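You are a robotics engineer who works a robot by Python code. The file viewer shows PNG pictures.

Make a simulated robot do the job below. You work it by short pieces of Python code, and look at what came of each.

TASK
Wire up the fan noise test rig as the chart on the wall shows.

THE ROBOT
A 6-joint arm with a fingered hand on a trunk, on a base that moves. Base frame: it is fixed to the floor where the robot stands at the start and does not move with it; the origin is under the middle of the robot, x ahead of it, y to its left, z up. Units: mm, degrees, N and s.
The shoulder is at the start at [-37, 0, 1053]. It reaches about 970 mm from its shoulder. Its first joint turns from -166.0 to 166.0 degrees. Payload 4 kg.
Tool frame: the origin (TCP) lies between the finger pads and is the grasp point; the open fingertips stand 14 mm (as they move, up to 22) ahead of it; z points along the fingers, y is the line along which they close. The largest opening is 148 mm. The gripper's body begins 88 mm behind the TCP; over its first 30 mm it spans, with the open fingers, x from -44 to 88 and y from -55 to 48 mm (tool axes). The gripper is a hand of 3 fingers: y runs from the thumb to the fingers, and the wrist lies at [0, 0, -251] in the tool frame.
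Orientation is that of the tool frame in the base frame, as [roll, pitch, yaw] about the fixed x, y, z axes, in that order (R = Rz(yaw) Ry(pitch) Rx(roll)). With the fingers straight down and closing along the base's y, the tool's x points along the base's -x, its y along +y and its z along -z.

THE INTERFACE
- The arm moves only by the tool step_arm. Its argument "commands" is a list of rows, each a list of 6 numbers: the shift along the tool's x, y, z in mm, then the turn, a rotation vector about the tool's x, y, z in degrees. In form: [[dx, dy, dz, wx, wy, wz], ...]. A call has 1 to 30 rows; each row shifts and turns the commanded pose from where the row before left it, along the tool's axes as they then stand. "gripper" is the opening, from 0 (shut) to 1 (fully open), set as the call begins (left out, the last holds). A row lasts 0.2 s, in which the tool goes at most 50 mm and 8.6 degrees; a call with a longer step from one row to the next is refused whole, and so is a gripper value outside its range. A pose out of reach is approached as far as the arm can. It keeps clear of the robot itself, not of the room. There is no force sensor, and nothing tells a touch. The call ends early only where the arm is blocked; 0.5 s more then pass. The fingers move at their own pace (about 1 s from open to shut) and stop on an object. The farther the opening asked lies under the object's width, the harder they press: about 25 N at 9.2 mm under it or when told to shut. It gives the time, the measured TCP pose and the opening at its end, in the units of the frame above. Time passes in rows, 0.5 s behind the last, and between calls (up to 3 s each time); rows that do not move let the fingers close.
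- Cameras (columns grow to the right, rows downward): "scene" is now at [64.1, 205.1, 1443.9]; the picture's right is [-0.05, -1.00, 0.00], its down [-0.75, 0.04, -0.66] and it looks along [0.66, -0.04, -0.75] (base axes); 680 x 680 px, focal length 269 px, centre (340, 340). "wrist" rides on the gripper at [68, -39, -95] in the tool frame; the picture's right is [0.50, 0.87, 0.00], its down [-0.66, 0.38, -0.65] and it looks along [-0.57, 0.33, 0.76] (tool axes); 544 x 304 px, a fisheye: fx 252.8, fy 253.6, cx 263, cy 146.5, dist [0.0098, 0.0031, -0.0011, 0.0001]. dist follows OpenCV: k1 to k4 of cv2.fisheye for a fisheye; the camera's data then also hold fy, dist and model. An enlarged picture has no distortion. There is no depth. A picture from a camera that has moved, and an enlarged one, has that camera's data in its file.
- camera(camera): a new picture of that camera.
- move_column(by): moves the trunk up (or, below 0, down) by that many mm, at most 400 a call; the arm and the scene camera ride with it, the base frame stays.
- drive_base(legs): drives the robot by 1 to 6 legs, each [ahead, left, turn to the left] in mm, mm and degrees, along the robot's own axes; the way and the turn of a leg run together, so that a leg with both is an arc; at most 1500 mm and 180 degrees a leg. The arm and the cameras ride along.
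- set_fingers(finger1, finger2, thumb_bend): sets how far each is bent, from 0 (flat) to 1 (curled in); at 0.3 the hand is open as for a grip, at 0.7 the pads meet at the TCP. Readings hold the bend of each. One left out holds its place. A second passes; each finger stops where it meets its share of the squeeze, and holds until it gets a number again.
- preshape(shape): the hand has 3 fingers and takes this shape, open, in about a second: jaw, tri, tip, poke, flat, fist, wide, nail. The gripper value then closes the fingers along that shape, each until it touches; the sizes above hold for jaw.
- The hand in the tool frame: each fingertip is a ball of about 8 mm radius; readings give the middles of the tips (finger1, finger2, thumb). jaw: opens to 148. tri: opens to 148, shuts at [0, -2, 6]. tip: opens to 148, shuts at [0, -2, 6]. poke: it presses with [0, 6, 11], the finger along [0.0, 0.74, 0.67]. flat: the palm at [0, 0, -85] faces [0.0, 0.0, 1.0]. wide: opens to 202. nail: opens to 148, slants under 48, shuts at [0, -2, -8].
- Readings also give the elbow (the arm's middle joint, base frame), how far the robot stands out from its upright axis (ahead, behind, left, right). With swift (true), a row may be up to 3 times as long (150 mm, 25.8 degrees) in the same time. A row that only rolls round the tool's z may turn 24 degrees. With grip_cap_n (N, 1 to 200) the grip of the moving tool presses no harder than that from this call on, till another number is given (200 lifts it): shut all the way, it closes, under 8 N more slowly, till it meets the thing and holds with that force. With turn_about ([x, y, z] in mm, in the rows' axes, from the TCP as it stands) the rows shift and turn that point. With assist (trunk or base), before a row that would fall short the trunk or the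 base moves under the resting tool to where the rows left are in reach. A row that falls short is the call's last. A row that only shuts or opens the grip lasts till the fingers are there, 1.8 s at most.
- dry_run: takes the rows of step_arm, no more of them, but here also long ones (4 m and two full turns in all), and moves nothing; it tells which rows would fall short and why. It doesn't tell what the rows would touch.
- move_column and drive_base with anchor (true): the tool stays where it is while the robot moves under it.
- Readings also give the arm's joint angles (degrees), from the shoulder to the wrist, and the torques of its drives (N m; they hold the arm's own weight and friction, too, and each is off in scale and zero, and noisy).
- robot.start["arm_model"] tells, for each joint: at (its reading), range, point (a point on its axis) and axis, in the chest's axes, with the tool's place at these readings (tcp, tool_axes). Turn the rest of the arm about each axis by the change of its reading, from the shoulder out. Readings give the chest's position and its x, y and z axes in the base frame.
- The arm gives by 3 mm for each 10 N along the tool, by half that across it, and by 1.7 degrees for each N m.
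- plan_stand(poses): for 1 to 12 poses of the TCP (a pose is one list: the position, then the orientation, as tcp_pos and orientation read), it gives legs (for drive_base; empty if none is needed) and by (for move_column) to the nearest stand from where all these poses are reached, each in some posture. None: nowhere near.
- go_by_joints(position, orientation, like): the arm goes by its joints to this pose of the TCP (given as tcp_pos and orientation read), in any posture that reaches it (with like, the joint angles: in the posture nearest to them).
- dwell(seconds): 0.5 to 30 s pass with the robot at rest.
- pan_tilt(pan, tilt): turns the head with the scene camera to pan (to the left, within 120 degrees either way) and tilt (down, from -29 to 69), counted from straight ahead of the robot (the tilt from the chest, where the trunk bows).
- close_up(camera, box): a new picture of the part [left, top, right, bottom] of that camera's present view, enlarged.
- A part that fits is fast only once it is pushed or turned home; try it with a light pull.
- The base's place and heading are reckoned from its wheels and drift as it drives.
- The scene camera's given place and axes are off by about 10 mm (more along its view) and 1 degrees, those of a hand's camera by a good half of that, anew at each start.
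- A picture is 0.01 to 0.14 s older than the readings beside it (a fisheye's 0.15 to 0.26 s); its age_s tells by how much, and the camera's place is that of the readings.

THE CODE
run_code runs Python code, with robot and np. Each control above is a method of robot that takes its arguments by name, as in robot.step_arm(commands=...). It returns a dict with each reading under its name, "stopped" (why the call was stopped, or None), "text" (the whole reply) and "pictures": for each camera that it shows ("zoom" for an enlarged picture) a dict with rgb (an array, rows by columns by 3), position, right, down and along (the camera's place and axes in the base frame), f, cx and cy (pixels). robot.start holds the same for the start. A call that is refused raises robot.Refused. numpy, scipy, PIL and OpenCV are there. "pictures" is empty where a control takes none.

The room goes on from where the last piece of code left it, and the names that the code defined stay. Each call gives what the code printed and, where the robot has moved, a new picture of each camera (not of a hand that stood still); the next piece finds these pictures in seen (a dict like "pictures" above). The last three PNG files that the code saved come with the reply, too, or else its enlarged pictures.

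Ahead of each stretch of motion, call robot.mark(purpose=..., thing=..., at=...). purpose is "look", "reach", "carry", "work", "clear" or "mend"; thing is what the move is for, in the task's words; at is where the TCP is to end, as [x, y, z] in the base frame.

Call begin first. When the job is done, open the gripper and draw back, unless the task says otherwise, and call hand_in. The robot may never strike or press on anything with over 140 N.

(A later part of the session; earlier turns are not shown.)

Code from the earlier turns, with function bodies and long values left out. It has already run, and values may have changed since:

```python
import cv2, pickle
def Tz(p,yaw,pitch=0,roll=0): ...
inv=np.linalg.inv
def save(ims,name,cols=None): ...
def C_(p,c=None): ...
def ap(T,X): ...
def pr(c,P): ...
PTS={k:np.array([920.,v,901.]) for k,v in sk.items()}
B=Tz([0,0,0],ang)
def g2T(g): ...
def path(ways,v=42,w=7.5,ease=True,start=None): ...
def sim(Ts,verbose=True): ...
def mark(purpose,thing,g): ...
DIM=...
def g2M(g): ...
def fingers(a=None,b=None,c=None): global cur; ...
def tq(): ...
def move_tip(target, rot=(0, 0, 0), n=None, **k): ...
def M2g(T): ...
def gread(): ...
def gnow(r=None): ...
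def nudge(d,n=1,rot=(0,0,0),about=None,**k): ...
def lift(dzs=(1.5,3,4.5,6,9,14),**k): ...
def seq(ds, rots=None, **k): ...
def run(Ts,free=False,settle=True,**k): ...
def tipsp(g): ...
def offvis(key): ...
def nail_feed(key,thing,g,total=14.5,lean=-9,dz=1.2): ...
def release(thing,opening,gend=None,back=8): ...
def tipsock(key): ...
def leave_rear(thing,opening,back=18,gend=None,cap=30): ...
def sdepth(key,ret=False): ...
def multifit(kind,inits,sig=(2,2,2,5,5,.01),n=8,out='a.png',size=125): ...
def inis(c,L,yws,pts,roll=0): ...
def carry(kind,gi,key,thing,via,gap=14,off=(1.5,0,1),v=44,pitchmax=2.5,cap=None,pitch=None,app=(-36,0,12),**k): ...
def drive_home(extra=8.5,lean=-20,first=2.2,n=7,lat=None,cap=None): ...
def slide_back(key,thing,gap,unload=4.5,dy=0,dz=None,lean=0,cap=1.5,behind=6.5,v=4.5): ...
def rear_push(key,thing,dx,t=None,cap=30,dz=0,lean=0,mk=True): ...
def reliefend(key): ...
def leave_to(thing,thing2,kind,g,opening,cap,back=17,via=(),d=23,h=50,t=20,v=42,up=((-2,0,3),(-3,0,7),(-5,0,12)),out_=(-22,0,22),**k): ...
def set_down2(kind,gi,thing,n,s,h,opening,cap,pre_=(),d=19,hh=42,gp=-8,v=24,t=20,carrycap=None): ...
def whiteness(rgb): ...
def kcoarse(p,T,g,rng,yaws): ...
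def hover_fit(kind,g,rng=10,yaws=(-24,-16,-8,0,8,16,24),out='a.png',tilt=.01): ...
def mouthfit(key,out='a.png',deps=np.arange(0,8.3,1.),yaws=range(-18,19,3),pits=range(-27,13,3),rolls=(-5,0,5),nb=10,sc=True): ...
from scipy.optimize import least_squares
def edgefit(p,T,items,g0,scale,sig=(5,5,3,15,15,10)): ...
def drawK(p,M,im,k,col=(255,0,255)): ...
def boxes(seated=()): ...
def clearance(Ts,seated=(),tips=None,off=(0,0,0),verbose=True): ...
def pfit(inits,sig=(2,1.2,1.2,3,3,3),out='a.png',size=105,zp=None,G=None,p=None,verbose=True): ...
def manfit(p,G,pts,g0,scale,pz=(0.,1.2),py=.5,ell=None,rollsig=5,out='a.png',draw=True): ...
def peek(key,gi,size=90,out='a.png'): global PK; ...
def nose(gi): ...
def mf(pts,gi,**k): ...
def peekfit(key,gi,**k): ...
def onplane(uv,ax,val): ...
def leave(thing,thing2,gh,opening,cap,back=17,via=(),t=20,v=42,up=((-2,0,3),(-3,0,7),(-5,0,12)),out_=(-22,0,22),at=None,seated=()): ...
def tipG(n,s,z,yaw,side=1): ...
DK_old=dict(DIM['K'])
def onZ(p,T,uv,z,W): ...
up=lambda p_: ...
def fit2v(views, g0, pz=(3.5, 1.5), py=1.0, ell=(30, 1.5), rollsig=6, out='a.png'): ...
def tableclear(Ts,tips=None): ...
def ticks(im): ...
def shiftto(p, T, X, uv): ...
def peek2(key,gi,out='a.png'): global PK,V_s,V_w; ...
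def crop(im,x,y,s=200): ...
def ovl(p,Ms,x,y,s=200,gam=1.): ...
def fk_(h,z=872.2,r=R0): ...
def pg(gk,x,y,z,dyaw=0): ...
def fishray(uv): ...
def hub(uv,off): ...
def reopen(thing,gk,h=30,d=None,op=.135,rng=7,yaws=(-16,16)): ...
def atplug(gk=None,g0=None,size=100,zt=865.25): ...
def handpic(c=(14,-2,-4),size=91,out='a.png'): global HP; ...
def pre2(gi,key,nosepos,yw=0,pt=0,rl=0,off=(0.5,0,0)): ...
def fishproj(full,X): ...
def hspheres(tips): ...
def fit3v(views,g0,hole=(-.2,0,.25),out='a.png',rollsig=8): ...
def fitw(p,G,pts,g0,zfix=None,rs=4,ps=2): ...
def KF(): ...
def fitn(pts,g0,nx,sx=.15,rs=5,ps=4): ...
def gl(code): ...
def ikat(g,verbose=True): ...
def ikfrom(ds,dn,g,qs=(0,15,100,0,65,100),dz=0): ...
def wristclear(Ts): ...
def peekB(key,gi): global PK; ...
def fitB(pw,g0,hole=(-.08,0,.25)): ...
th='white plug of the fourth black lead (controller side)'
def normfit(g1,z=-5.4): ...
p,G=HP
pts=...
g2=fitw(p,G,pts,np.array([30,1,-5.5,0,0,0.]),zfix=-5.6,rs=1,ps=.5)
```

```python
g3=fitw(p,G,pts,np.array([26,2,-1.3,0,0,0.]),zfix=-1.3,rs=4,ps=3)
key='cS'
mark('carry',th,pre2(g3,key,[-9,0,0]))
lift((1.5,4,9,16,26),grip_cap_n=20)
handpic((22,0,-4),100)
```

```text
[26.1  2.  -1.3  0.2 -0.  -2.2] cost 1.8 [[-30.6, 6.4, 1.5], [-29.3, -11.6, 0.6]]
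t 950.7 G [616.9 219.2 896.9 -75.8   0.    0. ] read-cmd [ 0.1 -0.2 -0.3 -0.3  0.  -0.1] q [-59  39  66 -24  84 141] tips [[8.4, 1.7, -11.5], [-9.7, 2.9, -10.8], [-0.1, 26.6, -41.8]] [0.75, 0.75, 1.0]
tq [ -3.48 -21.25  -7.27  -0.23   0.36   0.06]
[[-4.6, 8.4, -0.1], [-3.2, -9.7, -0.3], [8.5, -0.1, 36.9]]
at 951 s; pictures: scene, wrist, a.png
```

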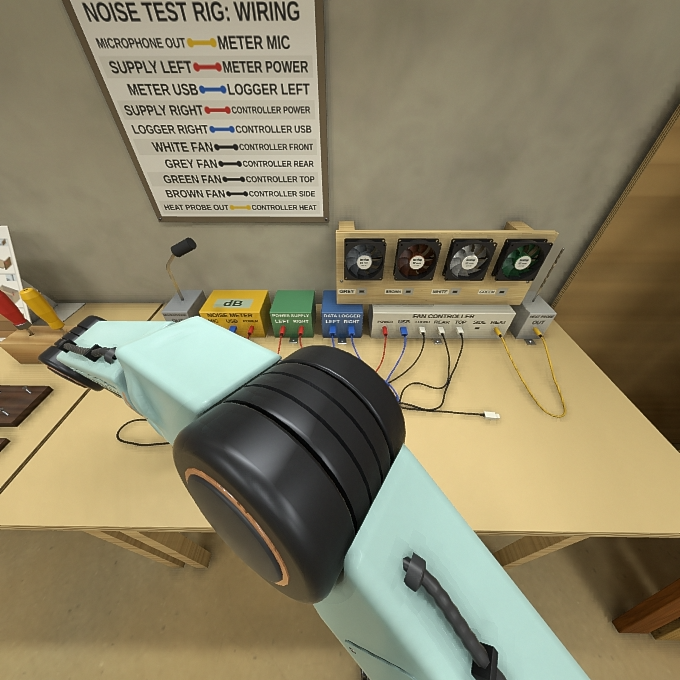

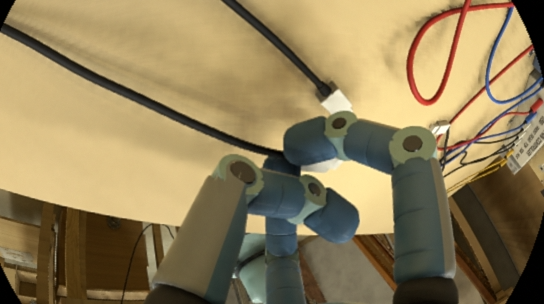

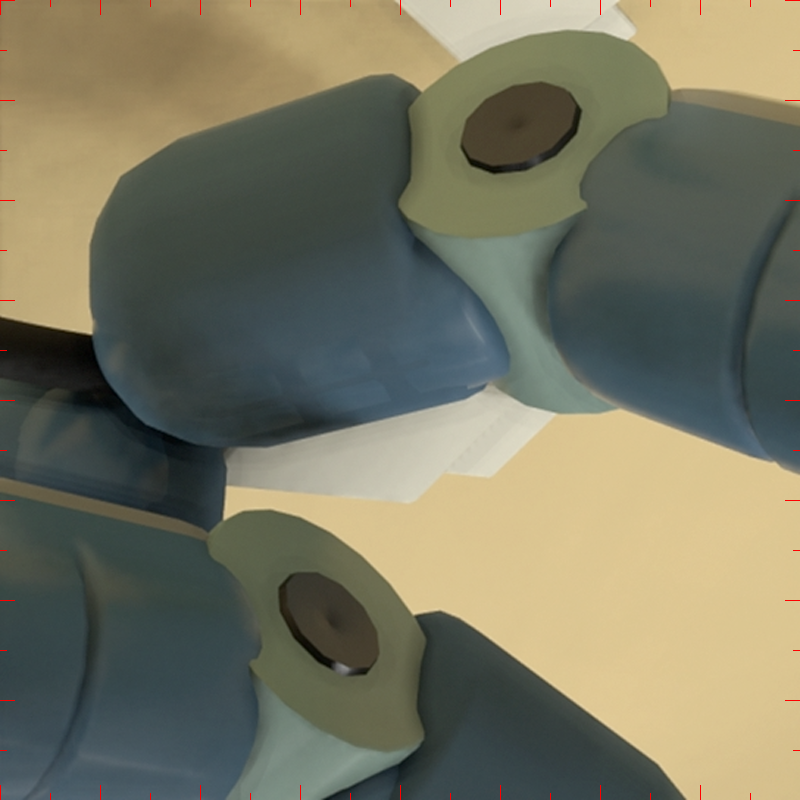

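```python
p,G=HP
pts=[('FR',(413,503)),('PR',(492,478)),('right',(228,485)),('pfront',(550,420)),('pright',(450,474))]
DIM['K']=DK_old
gi=fitw(p,G,pts,np.array([26,2,-1.3,0,0,0.]),zfix=-1.3,rs=3,ps=3)
gi=np.array([26.0,2.3,-1.2,1,0,-2.])
gp=pre2(gi,key,[-9,0,0]);print(gp)
ways=[[600,170,950,-80],[570,0,985,-85],[560,-200,990,-85],[570,-380,990,-68],[660,-440,985,-25],[790,-405,945,0],gp+[-18,0,8,0,0,0],gp]
Ts=path(ways,v=40,w=7.5)
sim(Ts);clearance(Ts,('cF','cR','cT','cH','probe'));wristclear(Ts);tableclear(Ts)
```

```text
[26.2  2.3 -1.3  1.9 -0.9 -1.8] cost 1.7 [[-30.5, 7.1, 2.0], [-29.7, -11.1, 1.1]]
[ 876.36 -378.76  903.02   -1.      0.03    2.  ]
sim ok True n 30 end [ 18.  25.  81.  16.  45. -26.   0.] min [-59. -19.  66. -25.  41. -36.   0.] max [ 33.  39. 127.  19.  86. 145.   0.] min|J6| 41.0 maxstep [ 9.  6.  7.  5.  5. 17.]
{'cHr': (8.2, 30, 19), 'ctrl': (23.9, 30, 9), 'cT': (15.9, 30, 4), 'cTr': (15.0, 30, 4), 'cH': (8.4, 30, 19)}
wrist {'ctrl': (35.9, 30, 0)}
table clearance 26.5 0 15
at 951 s; pictures: none, as the robot has not moved
```

```python
gs=pre2(gi,key,[8.1,0,0]);clearance([g2T(gs),g2T(gs+[0,0,0,0,-4,0])],('cF','cR','cT','cH','probe'))
mark('carry',th,gp);run(Ts,free=True);tq()
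peek2(key,gi)
```

```text
{'ctrl': (6.8, 0, 9), 'cT': (10.2, 0, 4), 'cTr': (13.3, 0, 4), 'cH': (5.2, 0, 19), 'cHr': (7.9, 0, 19)}
t 957.7 G [ 875.6 -378.6  902.8   -1.     0.     2. ] read-cmd [-2.2  0.6 -0.5 -0.1 -0.   0. ] q [ 18  25  82  16  44 -26] tips [[8.4, 1.7, -11.5], [-8.0, 3.6, -10.4], [-0.1, 26.6, -41.8]] [0.75, 0.75, 1.0]
tq [  1.15 -20.44  -7.21   0.18  -0.35   0.07]
nose [-10.69  -0.05   0.01] ypr [-0.2 -0.1 -0.1] G [-44.8  -1.8   1.1] tips [[-49.2, 6.7, 1.3], [-47.4, -9.7, 0.4]]
at 958 s; pictures: scene, wrist, a.png, b.png
```

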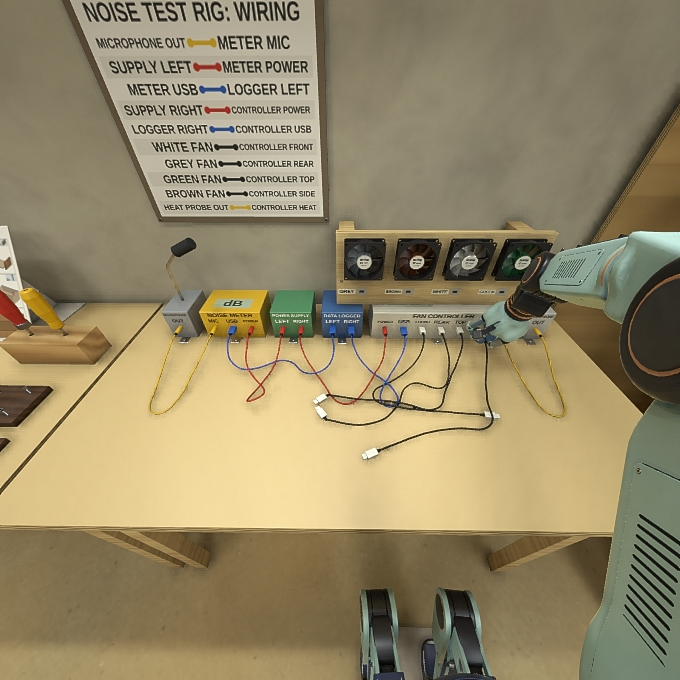

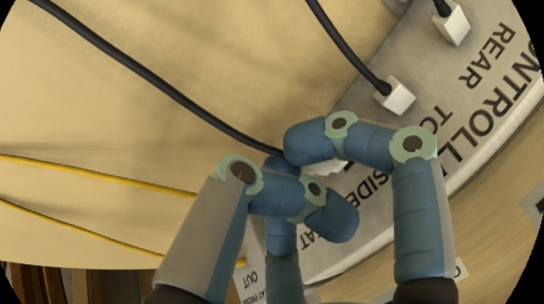

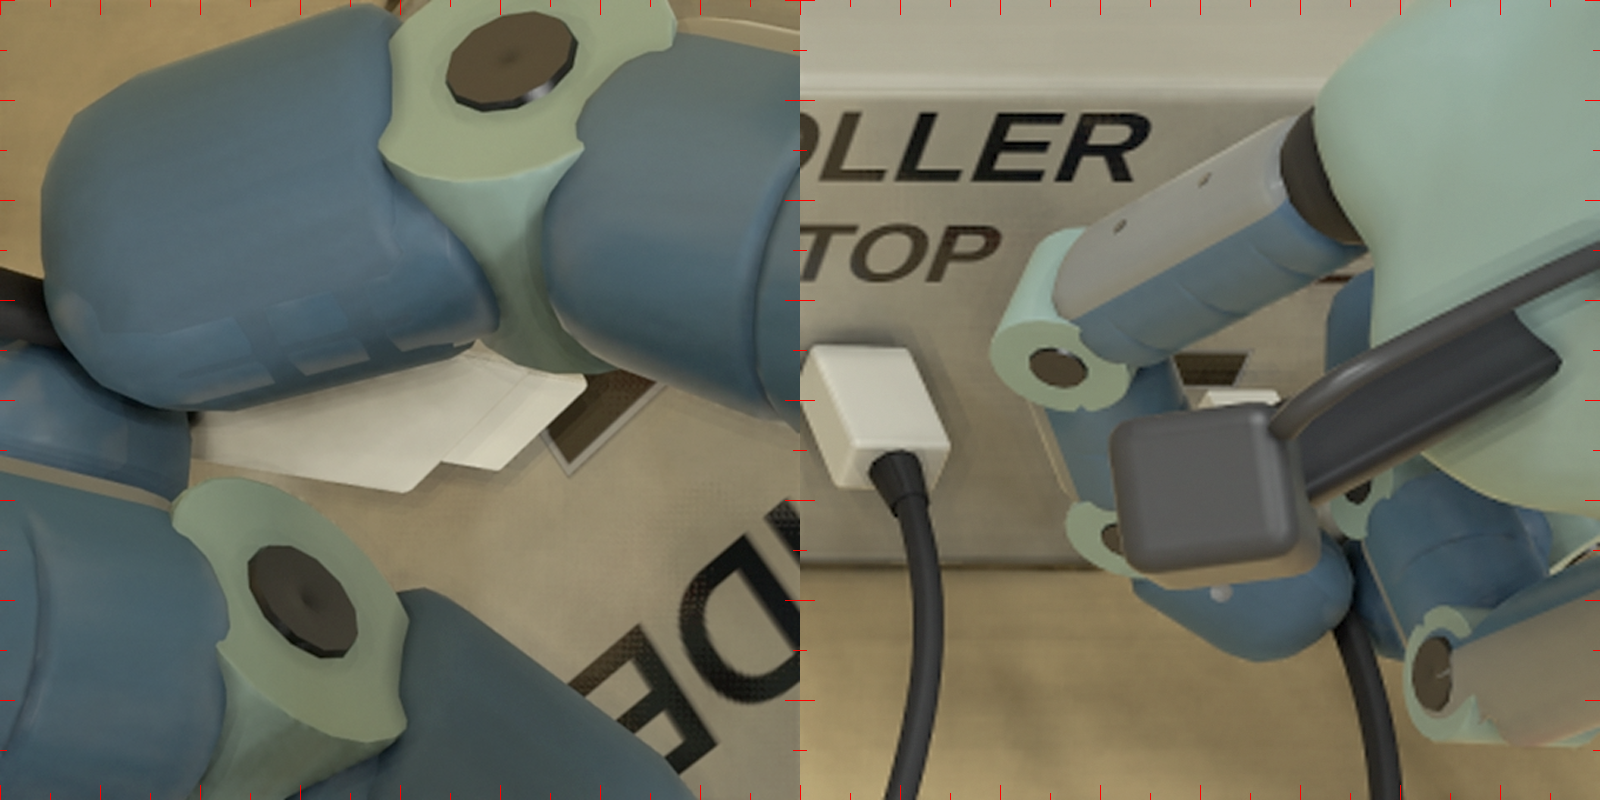

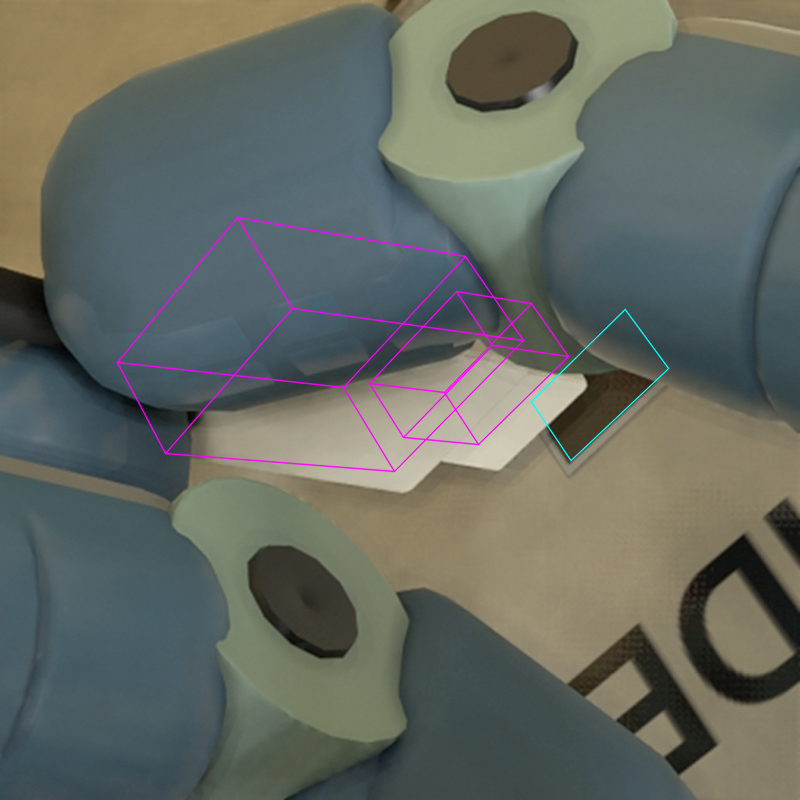

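```python
def crop(im,x0,y0,w,k=4):
    o=cv2.resize(im[y0:y0+w,x0:x0+w],(w*k,w*k),interpolation=cv2.INTER_CUBIC).copy()
    for v in range(-(-x0//10)*10,x0+w,10):
        X=int((v-x0+.5)*k);cv2.line(o,(X,0),(X,14 if v%50==0 else 6),(255,0,0),1)
        if v%50==0:cv2.putText(o,str(v),(X+2,26),0,.45,(255,0,0),1)
    for v in range(-(-y0//10)*10,y0+w,10):
        Y=int((v-y0+.5)*k);cv2.line(o,(0,Y),(14 if v%50==0 else 6,Y),(255,0,0),1)
        if v%50==0:cv2.putText(o,str(v),(16,Y+4),0,.45,(255,0,0),1)
    return o
save([crop(up(PK['p']),400,320,200),crop(up(PK['q']),340,300,200)],'a.png')
```

```text
at 958 s; pictures: a.png
```

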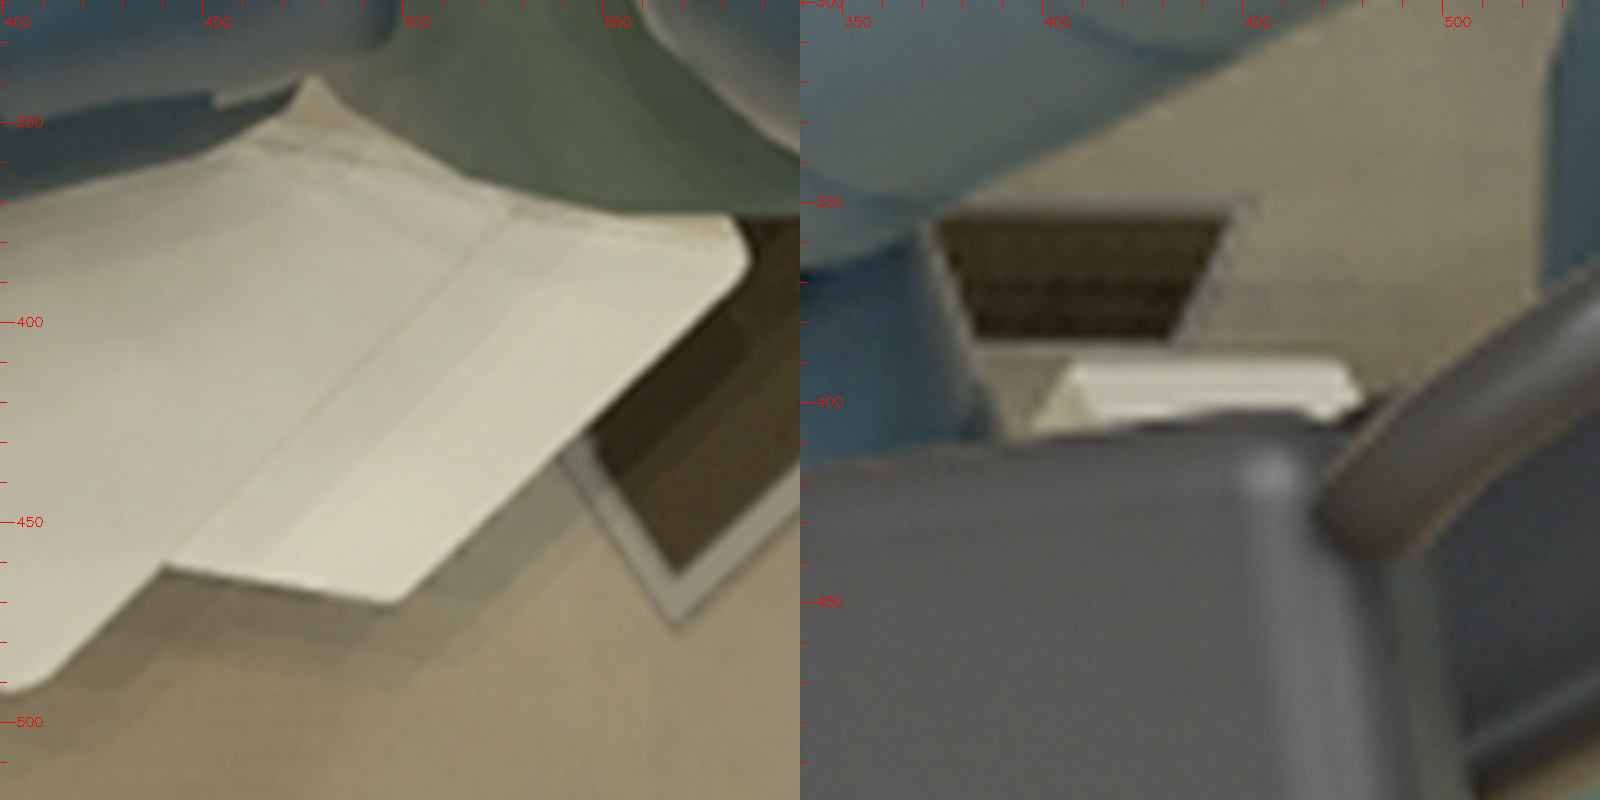

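```python
HW,HH=5.4,2.95
HC=dict(TL=(0,HW,HH),TR=(0,-HW,HH),BR=(0,-HW,-HH),BL=(0,HW,-HH))
def tri(wp,wh,hp,hh,g0,rs=6,ps=5,ys=5,out='a.png'):
    # wp,hp: plug features in the wrist and head pictures; wh,hh: the hole's corners there
    key=PK['key'];Fk=KF();Lp=DIM['K']['Lp'];V=[]
    for p,T,pts,hs,sp in((PK['p'],B@inv(PK['E'])@Tz(PTS[key],0),wp,wh,1.2),(PK['q'],B@Tz(PTS[key],0),hp,hh,1.0)):
        c=C_(p);k=800/p['rgb'].shape[0]
        if hs:
            s=least_squares(lambda a:np.concatenate([pr(c,ap(T,HC[n])+a[0]*c['right']+a[1]*c['down'])*k-np.array(uv,float) for n,uv in hs]),[0.,0.]);T=T.copy();T[:3,3]+=s.x[0]*c['right']+s.x[1]*c['down'];print('shift',s.x.round(2),'res',s.fun.round(1))
        V.append((p,c,k,T,pts,sp))
    G0=Tz(-PTS[key],0)@PK['GB'];m0=M2g(G0@g2M(g0))
    def f(m):
        r=[]
        for p,c,k,T,pts,sp in V:
            M=T@g2M(m)
            for nm,uv in pts:
                a,b=Fk[nm];uv=np.array(uv,float);A=pr(c,ap(M,a))*k
                if b is None:r+=list((A-uv)/sp)
                else:d=pr(c,ap(M,b))*k-A;r.append((d[0]*(uv-A)[1]-d[1]*(uv-A)[0])/np.linalg.norm(d)/sp*1.5)
        return np.array(r+[(m[3]-m0[3])/ys,(m[4]-m0[4])/ps,(m[5]-m0[5])/rs]+list((m[:3]-m0[:3])/6))
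    s=least_squares(f,m0);m=s.x;g=M2g(inv(G0)@g2M(m));C=inv(s.jac.T@s.jac)
    print('gi',g.round(1),'sd',np.sqrt(np.diag(C)).round(1),'res',s.fun.round(1),tipsp(g));nose(g)
    if out:save([drawK(v[0],v[3]@g2M(m),up(v[0]),v[2]) for v in V],out)
    return g
wp=[('PR',(498.5,471)),('PL',(588,385)),('FR',(407,494)),('front',(480,421)),('FL',(529,373)),('pright',(441,461)),('right',(195,457))]
g1=tri(wp,[('TR',(568,463))],[('PL',(407,390)),('PR',(475,390))],[('TL',(372,353)),('TR',(447,353)),('BR',(432,385)),('BL',(384,385))],gi)
```

```text
shift [-0.19  0.15] res [ 0. -0.]
shift [2.15 0.6 ] res [  5.9   0.    6.6   0.3   7.4  -0.  -19.9  -0.3]
gi [26.2  2.7  0.8  4.1 -6.3  1.3] sd [0.4 0.3 0.2 0.4 0.4 0.4] res [ 2.  -0.9  2.9  1.8 -1.4 -4.3  2.8  2.7 -3.9  0.1 -2.6  5.9 -1.9  4.6 -1.1  0.6 -1.3  0.5  0.   0.1  0.3] [[-30.1, 7.9, 2.3], [-29.2, -8.6, 2.1]]
nose [-10.6    0.72   2.94] ypr [ 2.7 -6.5  3.1] G [-44.8  -1.8   1.1] tips [[-49.2, 6.7, 1.3], [-47.4, -9.7, 0.4]]
at 958 s; pictures: a.png
```

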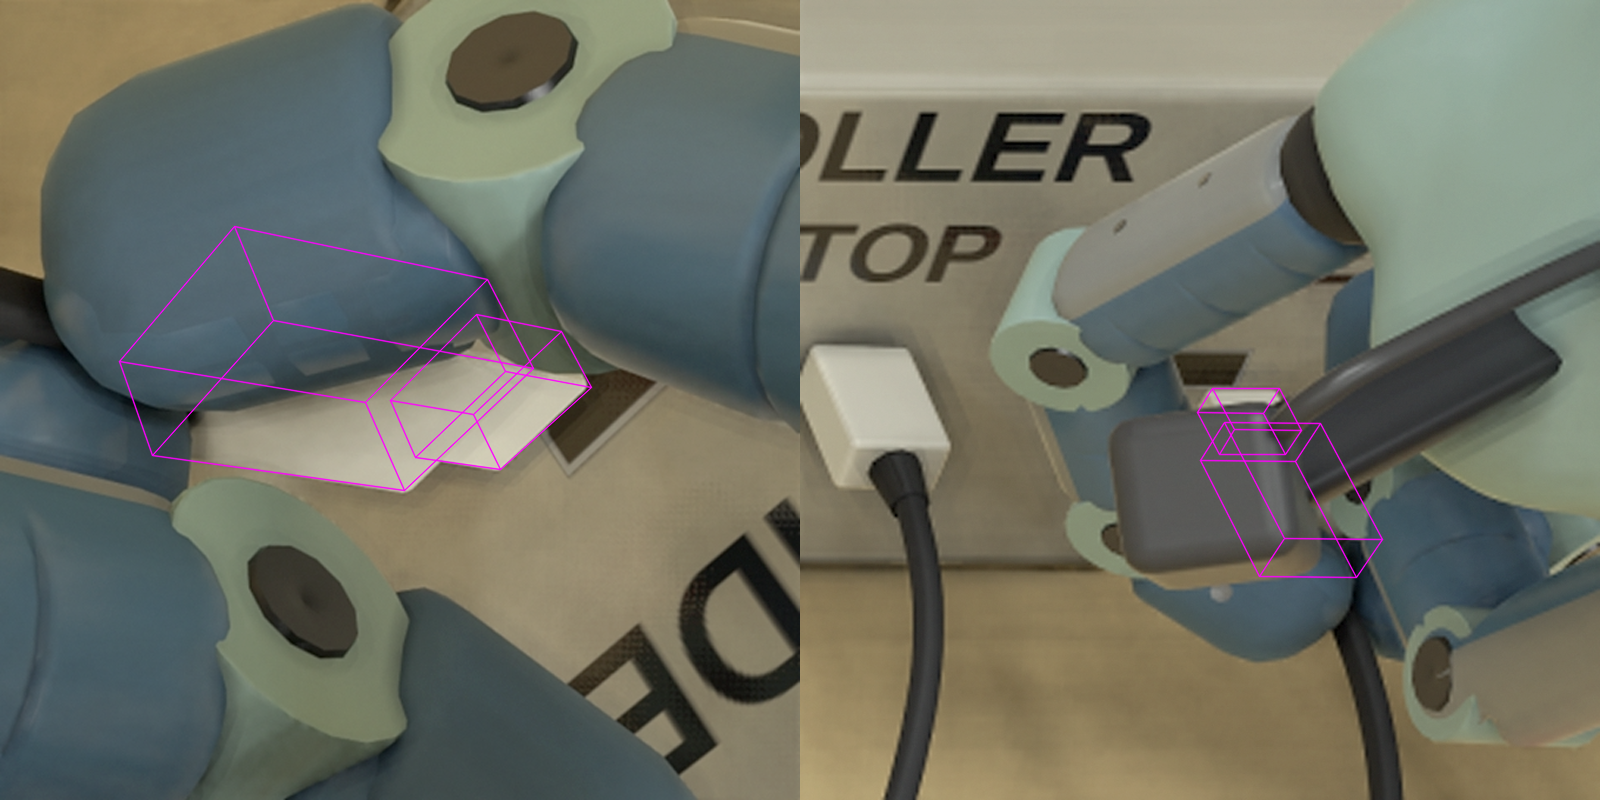

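```python
hh=[('TL',(372,353)),('TR',(447,353)),('BR',(432,385))]
g1=tri(wp,[('TR',(568,463))],[('PL',(407,390)),('PR',(475,390))],hh,gi)
wp2=[('PR',(498.5,471)),('PL',(588,385)),('FR',(407,494)),('pright',(441,461)),('right',(195,457)),('front',(420,482))]
g2=tri(wp2,[('TR',(568,463))],[('PL',(407,390)),('PR',(475,390))],hh,gi,out='b.png')
print(KF())
```

```text
shift [-0.19  0.15] res [ 0. -0.]
shift [1.2  0.59] res [-0.7 -0.1 -0.   0.2  0.8 -0.1]
gi [26.4  2.5  0.7  3.4 -6.1  1.1] sd [0.4 0.3 0.2 0.4 0.4 0.4] res [ 0.   0.3  1.4  2.9 -2.5 -3.6  2.6  2.6 -3.2 -1.5 -2.1  0.3 -2.4 -0.6 -1.2  0.4 -1.2  0.5  0.1  0.   0.3] [[-30.4, 7.8, 2.3], [-29.3, -8.7, 2.1]]
nose [-10.39   0.4    2.79] ypr [ 2.  -6.3  2.9] G [-44.8  -1.8   1.1] tips [[-49.2, 6.7, 1.3], [-47.4, -9.7, 0.4]]
shift [-0.19  0.15] res [ 0. -0.]
shift [1.2  0.59] res [-0.7 -0.1 -0.   0.2  0.8 -0.1]
gi [26.   2.9  1.   0.5 -4.1 -2.1] sd [0.4 0.3 0.3 0.6 0.6 0.5] res [-1.1  1.3  1.3 -1.1  1.2 -2.1 -2.3 -0.5  1.8 -1.8 -1.   0.3 -0.3 -0.1 -0.8 -0.   0.   0.1  0.4] [[-30.5, 5.7, 1.4], [-28.5, -10.7, 0.2]]
nose [-10.71   0.41   2.77] ypr [-0.8 -4.2 -0.3] G [-44.8  -1.8   1.1] tips [[-49.2, 6.7, 1.3], [-47.4, -9.7, 0.4]]
{'FR': ([0, -6.9, 3.8], None), 'PR': ([8.1, -4.9, 2.5], None), 'RR': ([-21.8, -6.9, 3.8], None), 'RL': ([-21.8, 6.9, 3.8], None), 'PL': ([8.1, 4.9, 2.5], None), 'FL': ([0, 6.9, 3.8], None), 'RB': ([-21.8, -6.9, -3.8], None), 'PRb': ([8.1, -4.9, -2.5], None), 'PLb': ([8.1, 4.9, -2.5], None), 'FLb': ([0, 6.9, -3.8], None), 'FRb': ([0, -6.9, -3.8], None), 'QR': ([0, -4.9, 2.5], None), 'QL': ([0, 4.9, 2.5], None), 'right': ([-21.8, -6.9, 3.8], [0, -6.9, 3.8]), 'left': ([-21.8, 6.9, 3.8], [0, 6.9, 3.8]), 'front': ([0, -6.9, 3.8], [0, 6.9, 3.8]), 'pright': ([0, -4.9, 2.5], [8.1, -4.9, 2.5]), 'pleft': ([0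, 4.9, 2.5], [8.1, 4.9, 2.5]), 'pfront': ([8.1, -4.9, 2.5], [8.1, 4.9, 2.5]), 'rear': ([-21.8, -6.9, 3.8], [-21.8, 6.9, 3.8]), 'rel': ([-29.4, 0, 0], None), 'leftb': ([-21.8, 6.800000000000001, -3.6999999999999997], [0, 6.800000000000001, -3.6999999999999997]), 'rightb': ([-21.8, -6.9, -3.8], [0, -6.9, -3.8]), 'rtop': ([-21.8, 0, 3.5], None), 'LB': ([-21.8, 6.9, -3.8], None), 'axis': ([-29.3, 0, 0], [-38, 0, 0])}
at 958 s; pictures: a.png, b.png
```

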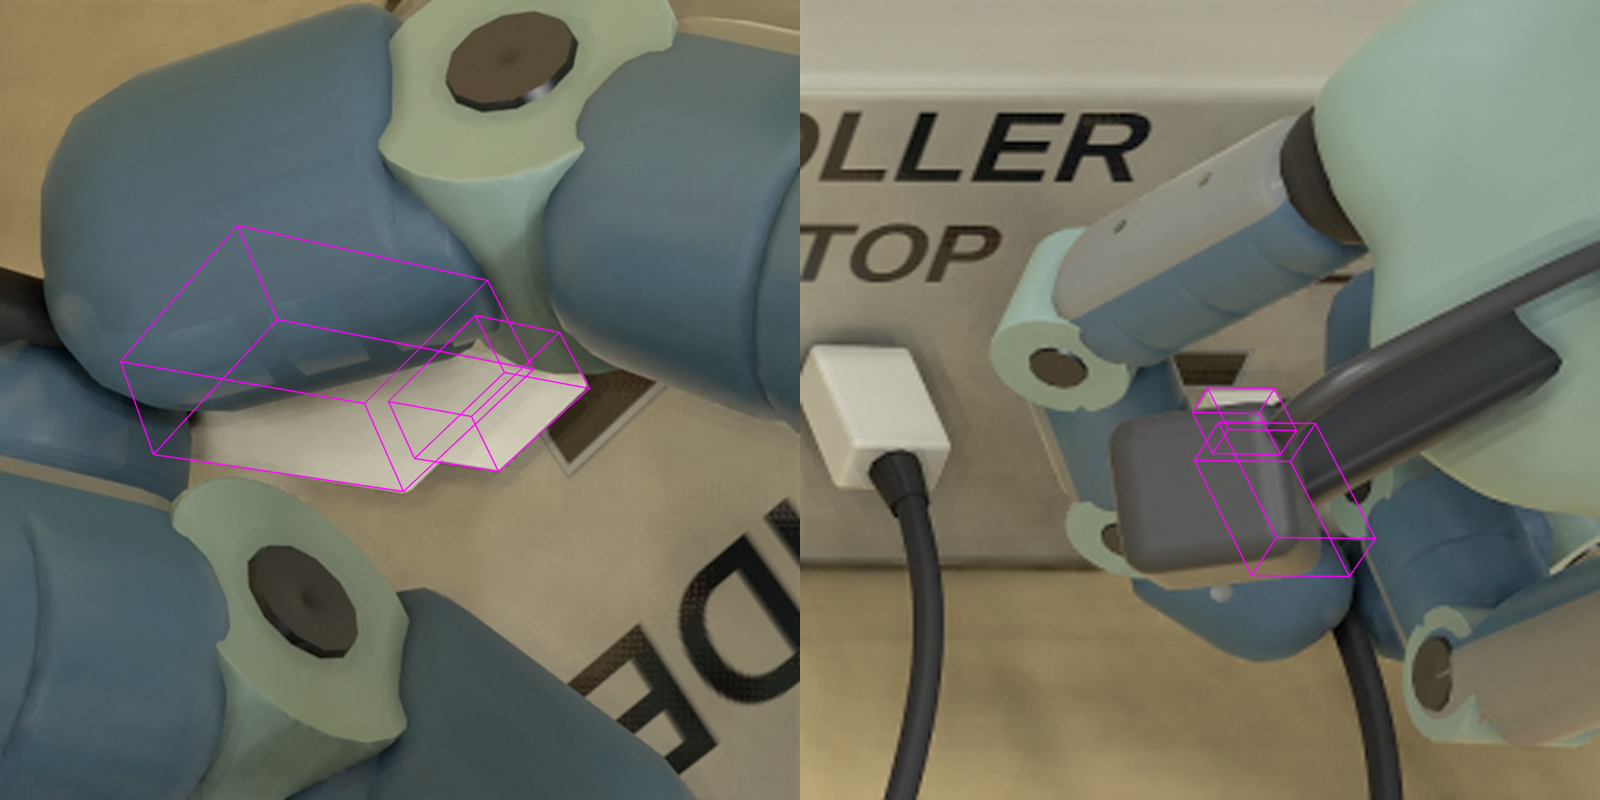

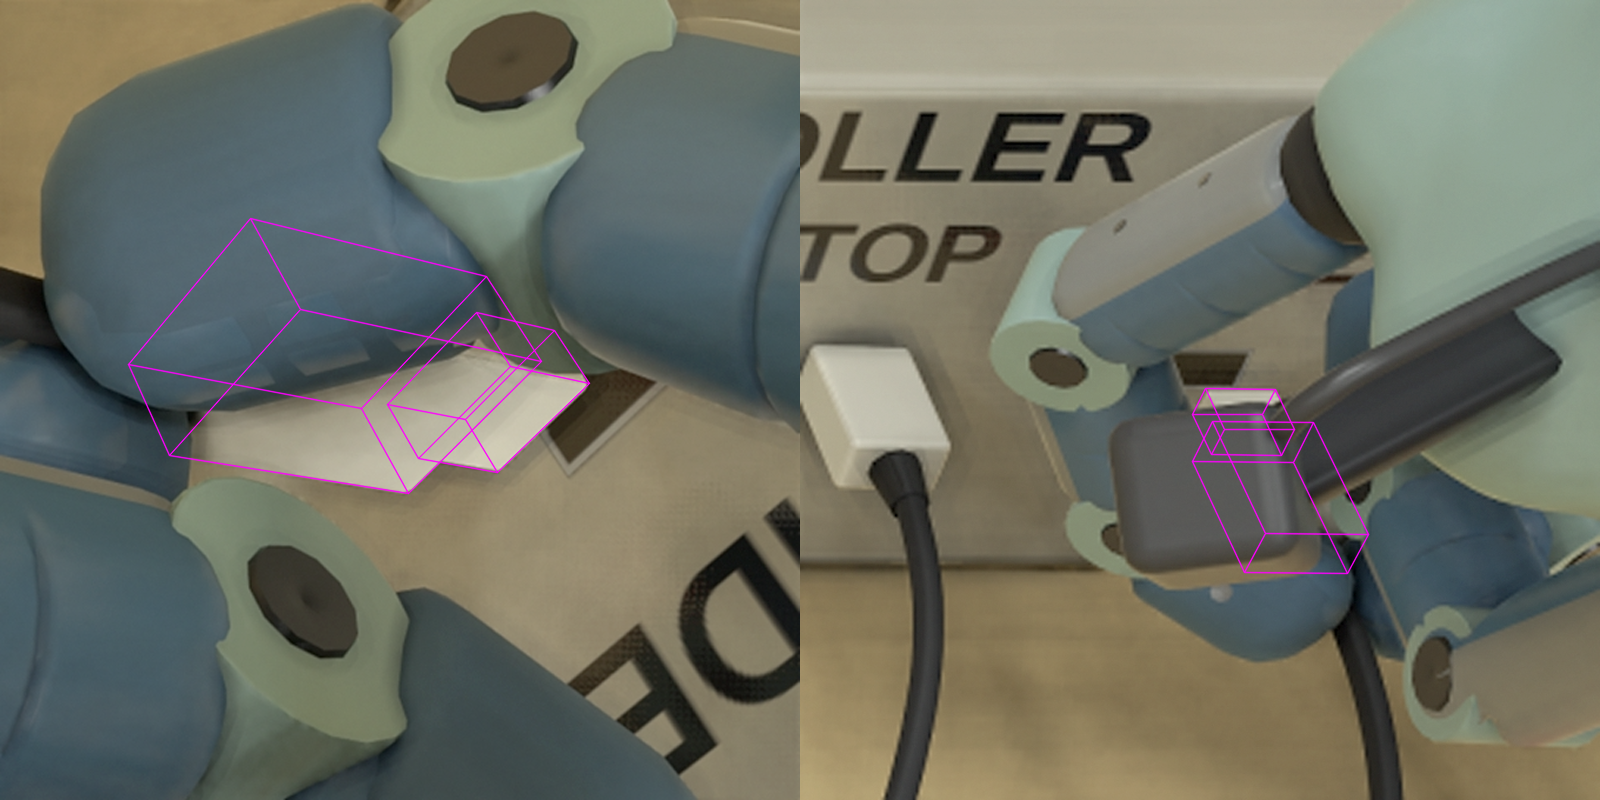

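```python
gi=(g1+g2)/2;nose(gi)
mark('work',th,gnow()+[25,0,0,0,0,0])
move_tip([-2.2,0,0],rot=(-1,4.5,-.5),n=2,grip_cap_n=24);tq()
peek2(key,gi)
save([crop(up(PK['p']),400,320,200),crop(up(PK['q']),340,300,200)],'b.png')
```

```text
nose [-10.54   0.4    2.78] ypr [ 0.6 -5.2  1.3] G [-44.8  -1.8   1.1] tips [[-49.2, 6.7, 1.3], [-47.4, -9.7, 0.4]]
move [ 8.3  -0.11 -0.05]
t 958.6 G [ 883.9 -378.7  902.8   -1.6    4.5    0.9] read-cmd [-1.3  1.3 -0.8  0.2 -0.   0.2] q [ 17  28  75  11  52 -21] tips [[8.4, 1.7, -11.5], [-8.0, 3.6, -10.4], [-0.8, 27.8, -39.8]] [0.75, 0.75, 1.0]
tq [  1.26 -21.62  -7.22   0.21  -0.32   0.03]
nose [-1.44  0.54  0.1 ] ypr [ 0.3 -0.7  0.6] G [-35.8  -1.5   1.2] tips [[-40.1, 7.0, 1.6], [-38.4, -9.4, 0.8]]
at 959 s; pictures: scene, wrist, a.png, b.png
```

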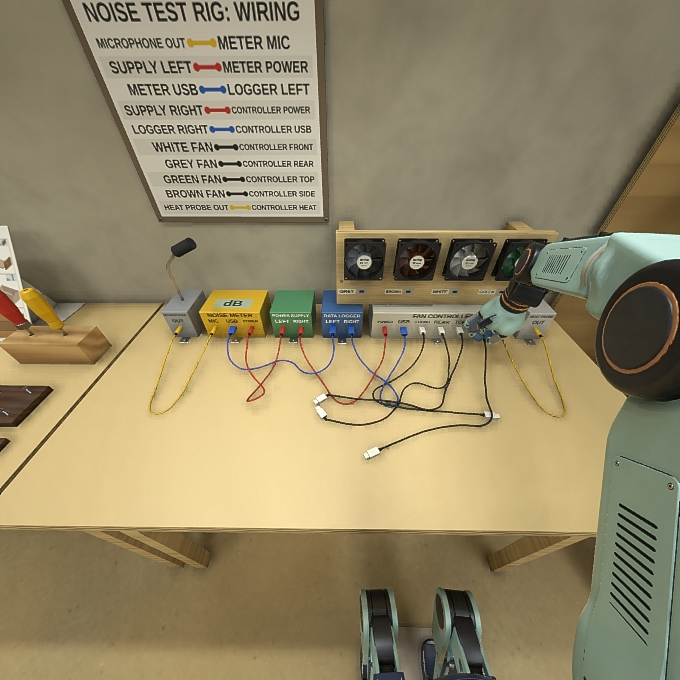

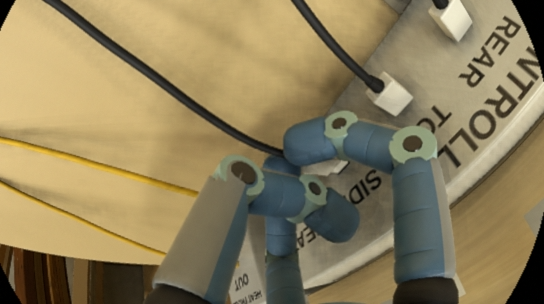

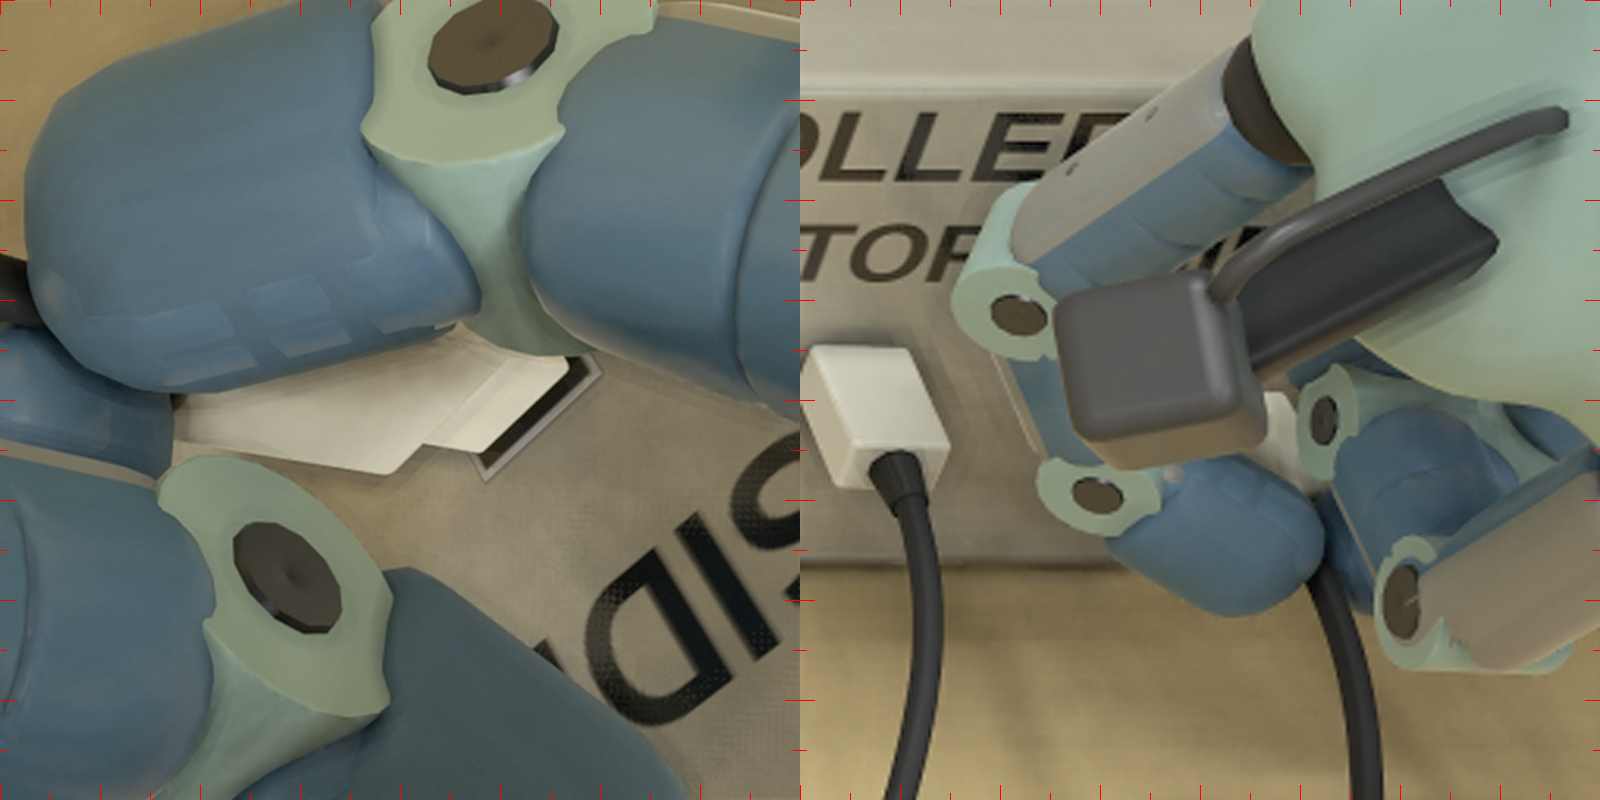

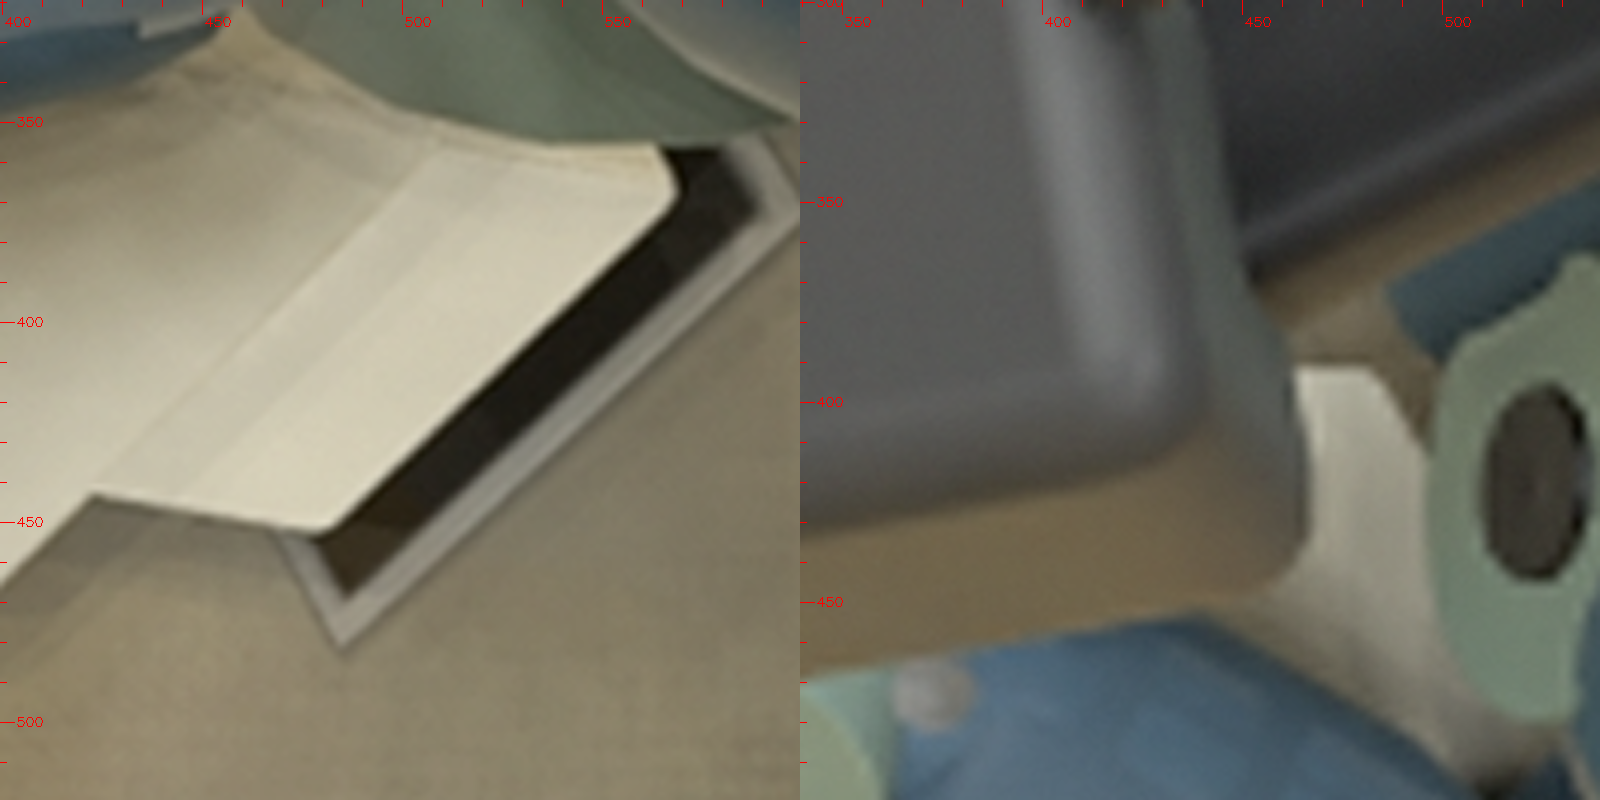

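```python
wp=[('PR',(481,453)),('PL',(570.5,367.5)),('FR',(389.5,475.5)),('pright',(423,443)),('right',(178,439)),('front',(402,464))]
g1=tri(wp,[('TR',(486,469)),('TL',(589.5,371.5))],[('FR',(483,391.5)),('right',(493,408))],hh,gi)
print(onplane((481,453),0,0),onplane((486,469),0,0),onplane((589.5,371.5),0,0))
```

```text
shift [-0.09  0.07] res [ 1.4 -1.6 -1.4  1.6]
shift [1.2  0.59] res [-0.7 -0.1 -0.1  0.2  0.8 -0.1]
gi [26.7  2.4  0.7  1.4 -4.8 -1.7] sd [0.5 0.3 0.3 0.7 0.6 0.6] res [-0.4  1.1  0.6 -0.3  1.2 -2.1 -2.  -0.5  1.8 -0.9 -1.4  0.6 -0.1  0.1 -0.2  0.1 -0.1 -0. ] [[-31.0, 6.7, 2.0], [-29.3, -9.7, 1.0]]
nose [-0.97  0.13 -0.15] ypr [-0.2 -0.3 -0.6] G [-35.8  -1.5   1.2] tips [[-40.1, 7.0, 1.6], [-38.4, -9.4, 0.8]]
[ 0.   -5.41  1.72] [ 0.   -5.7   2.96] [0.   5.43 2.93]
at 959 s; pictures: a.png
```

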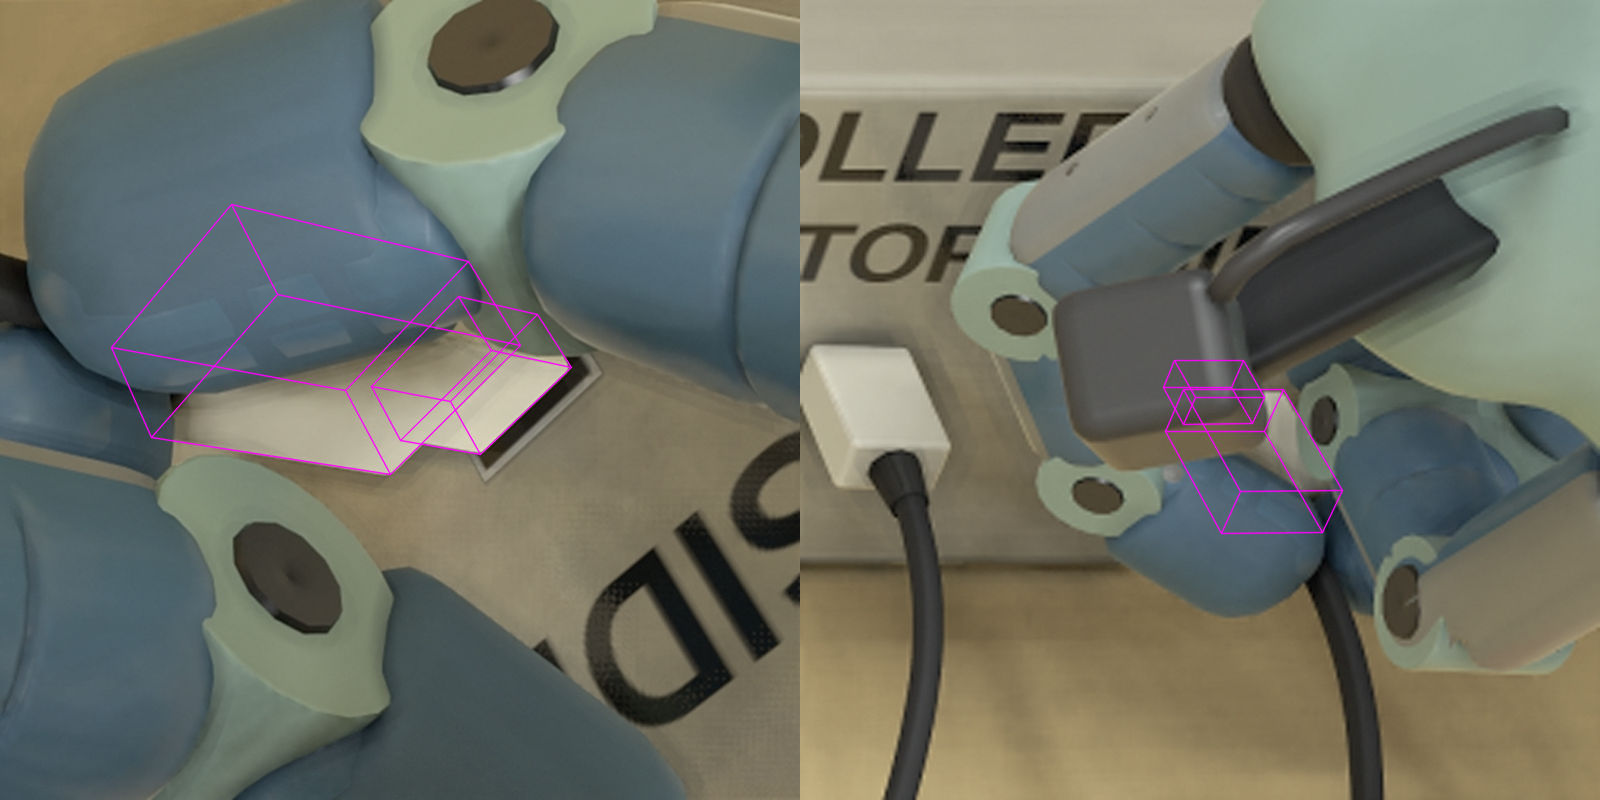

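```python
gi=g1
seq([[1.6,0,0.1],[1.6,0,0],[1.6,0,0]]);tq()
peek2(key,gi)
save([crop(up(PK['p']),370,320,200),crop(up(PK['q']),340,300,200)],'b.png')
```

```text
t 959.7 G [ 888.7 -378.7  902.9   -1.6    4.5    0.9] read-cmd [-1.4 -0.2 -0.8  0.2 -0.1  0.2] q [ 17  29  73  11  52 -20] tips [[8.4, 0.5, -10.5], [-7.6, 1.8, -10.3], [-0.8, 27.8, -39.8]] [0.75, 0.75, 1.0]
tq [  0.76 -22.06  -8.22   0.36  -0.85   0.03]
nose [ 3.11 -0.87 -0.36] ypr [-0.3 -0.3 -0.6] G [-31.7  -2.5   0.9] tips [[-36.9, 6.1, 0.1], [-36.0, -9.9, -0.0]]
at 960 s; pictures: scene, wrist, a.png, b.png
```

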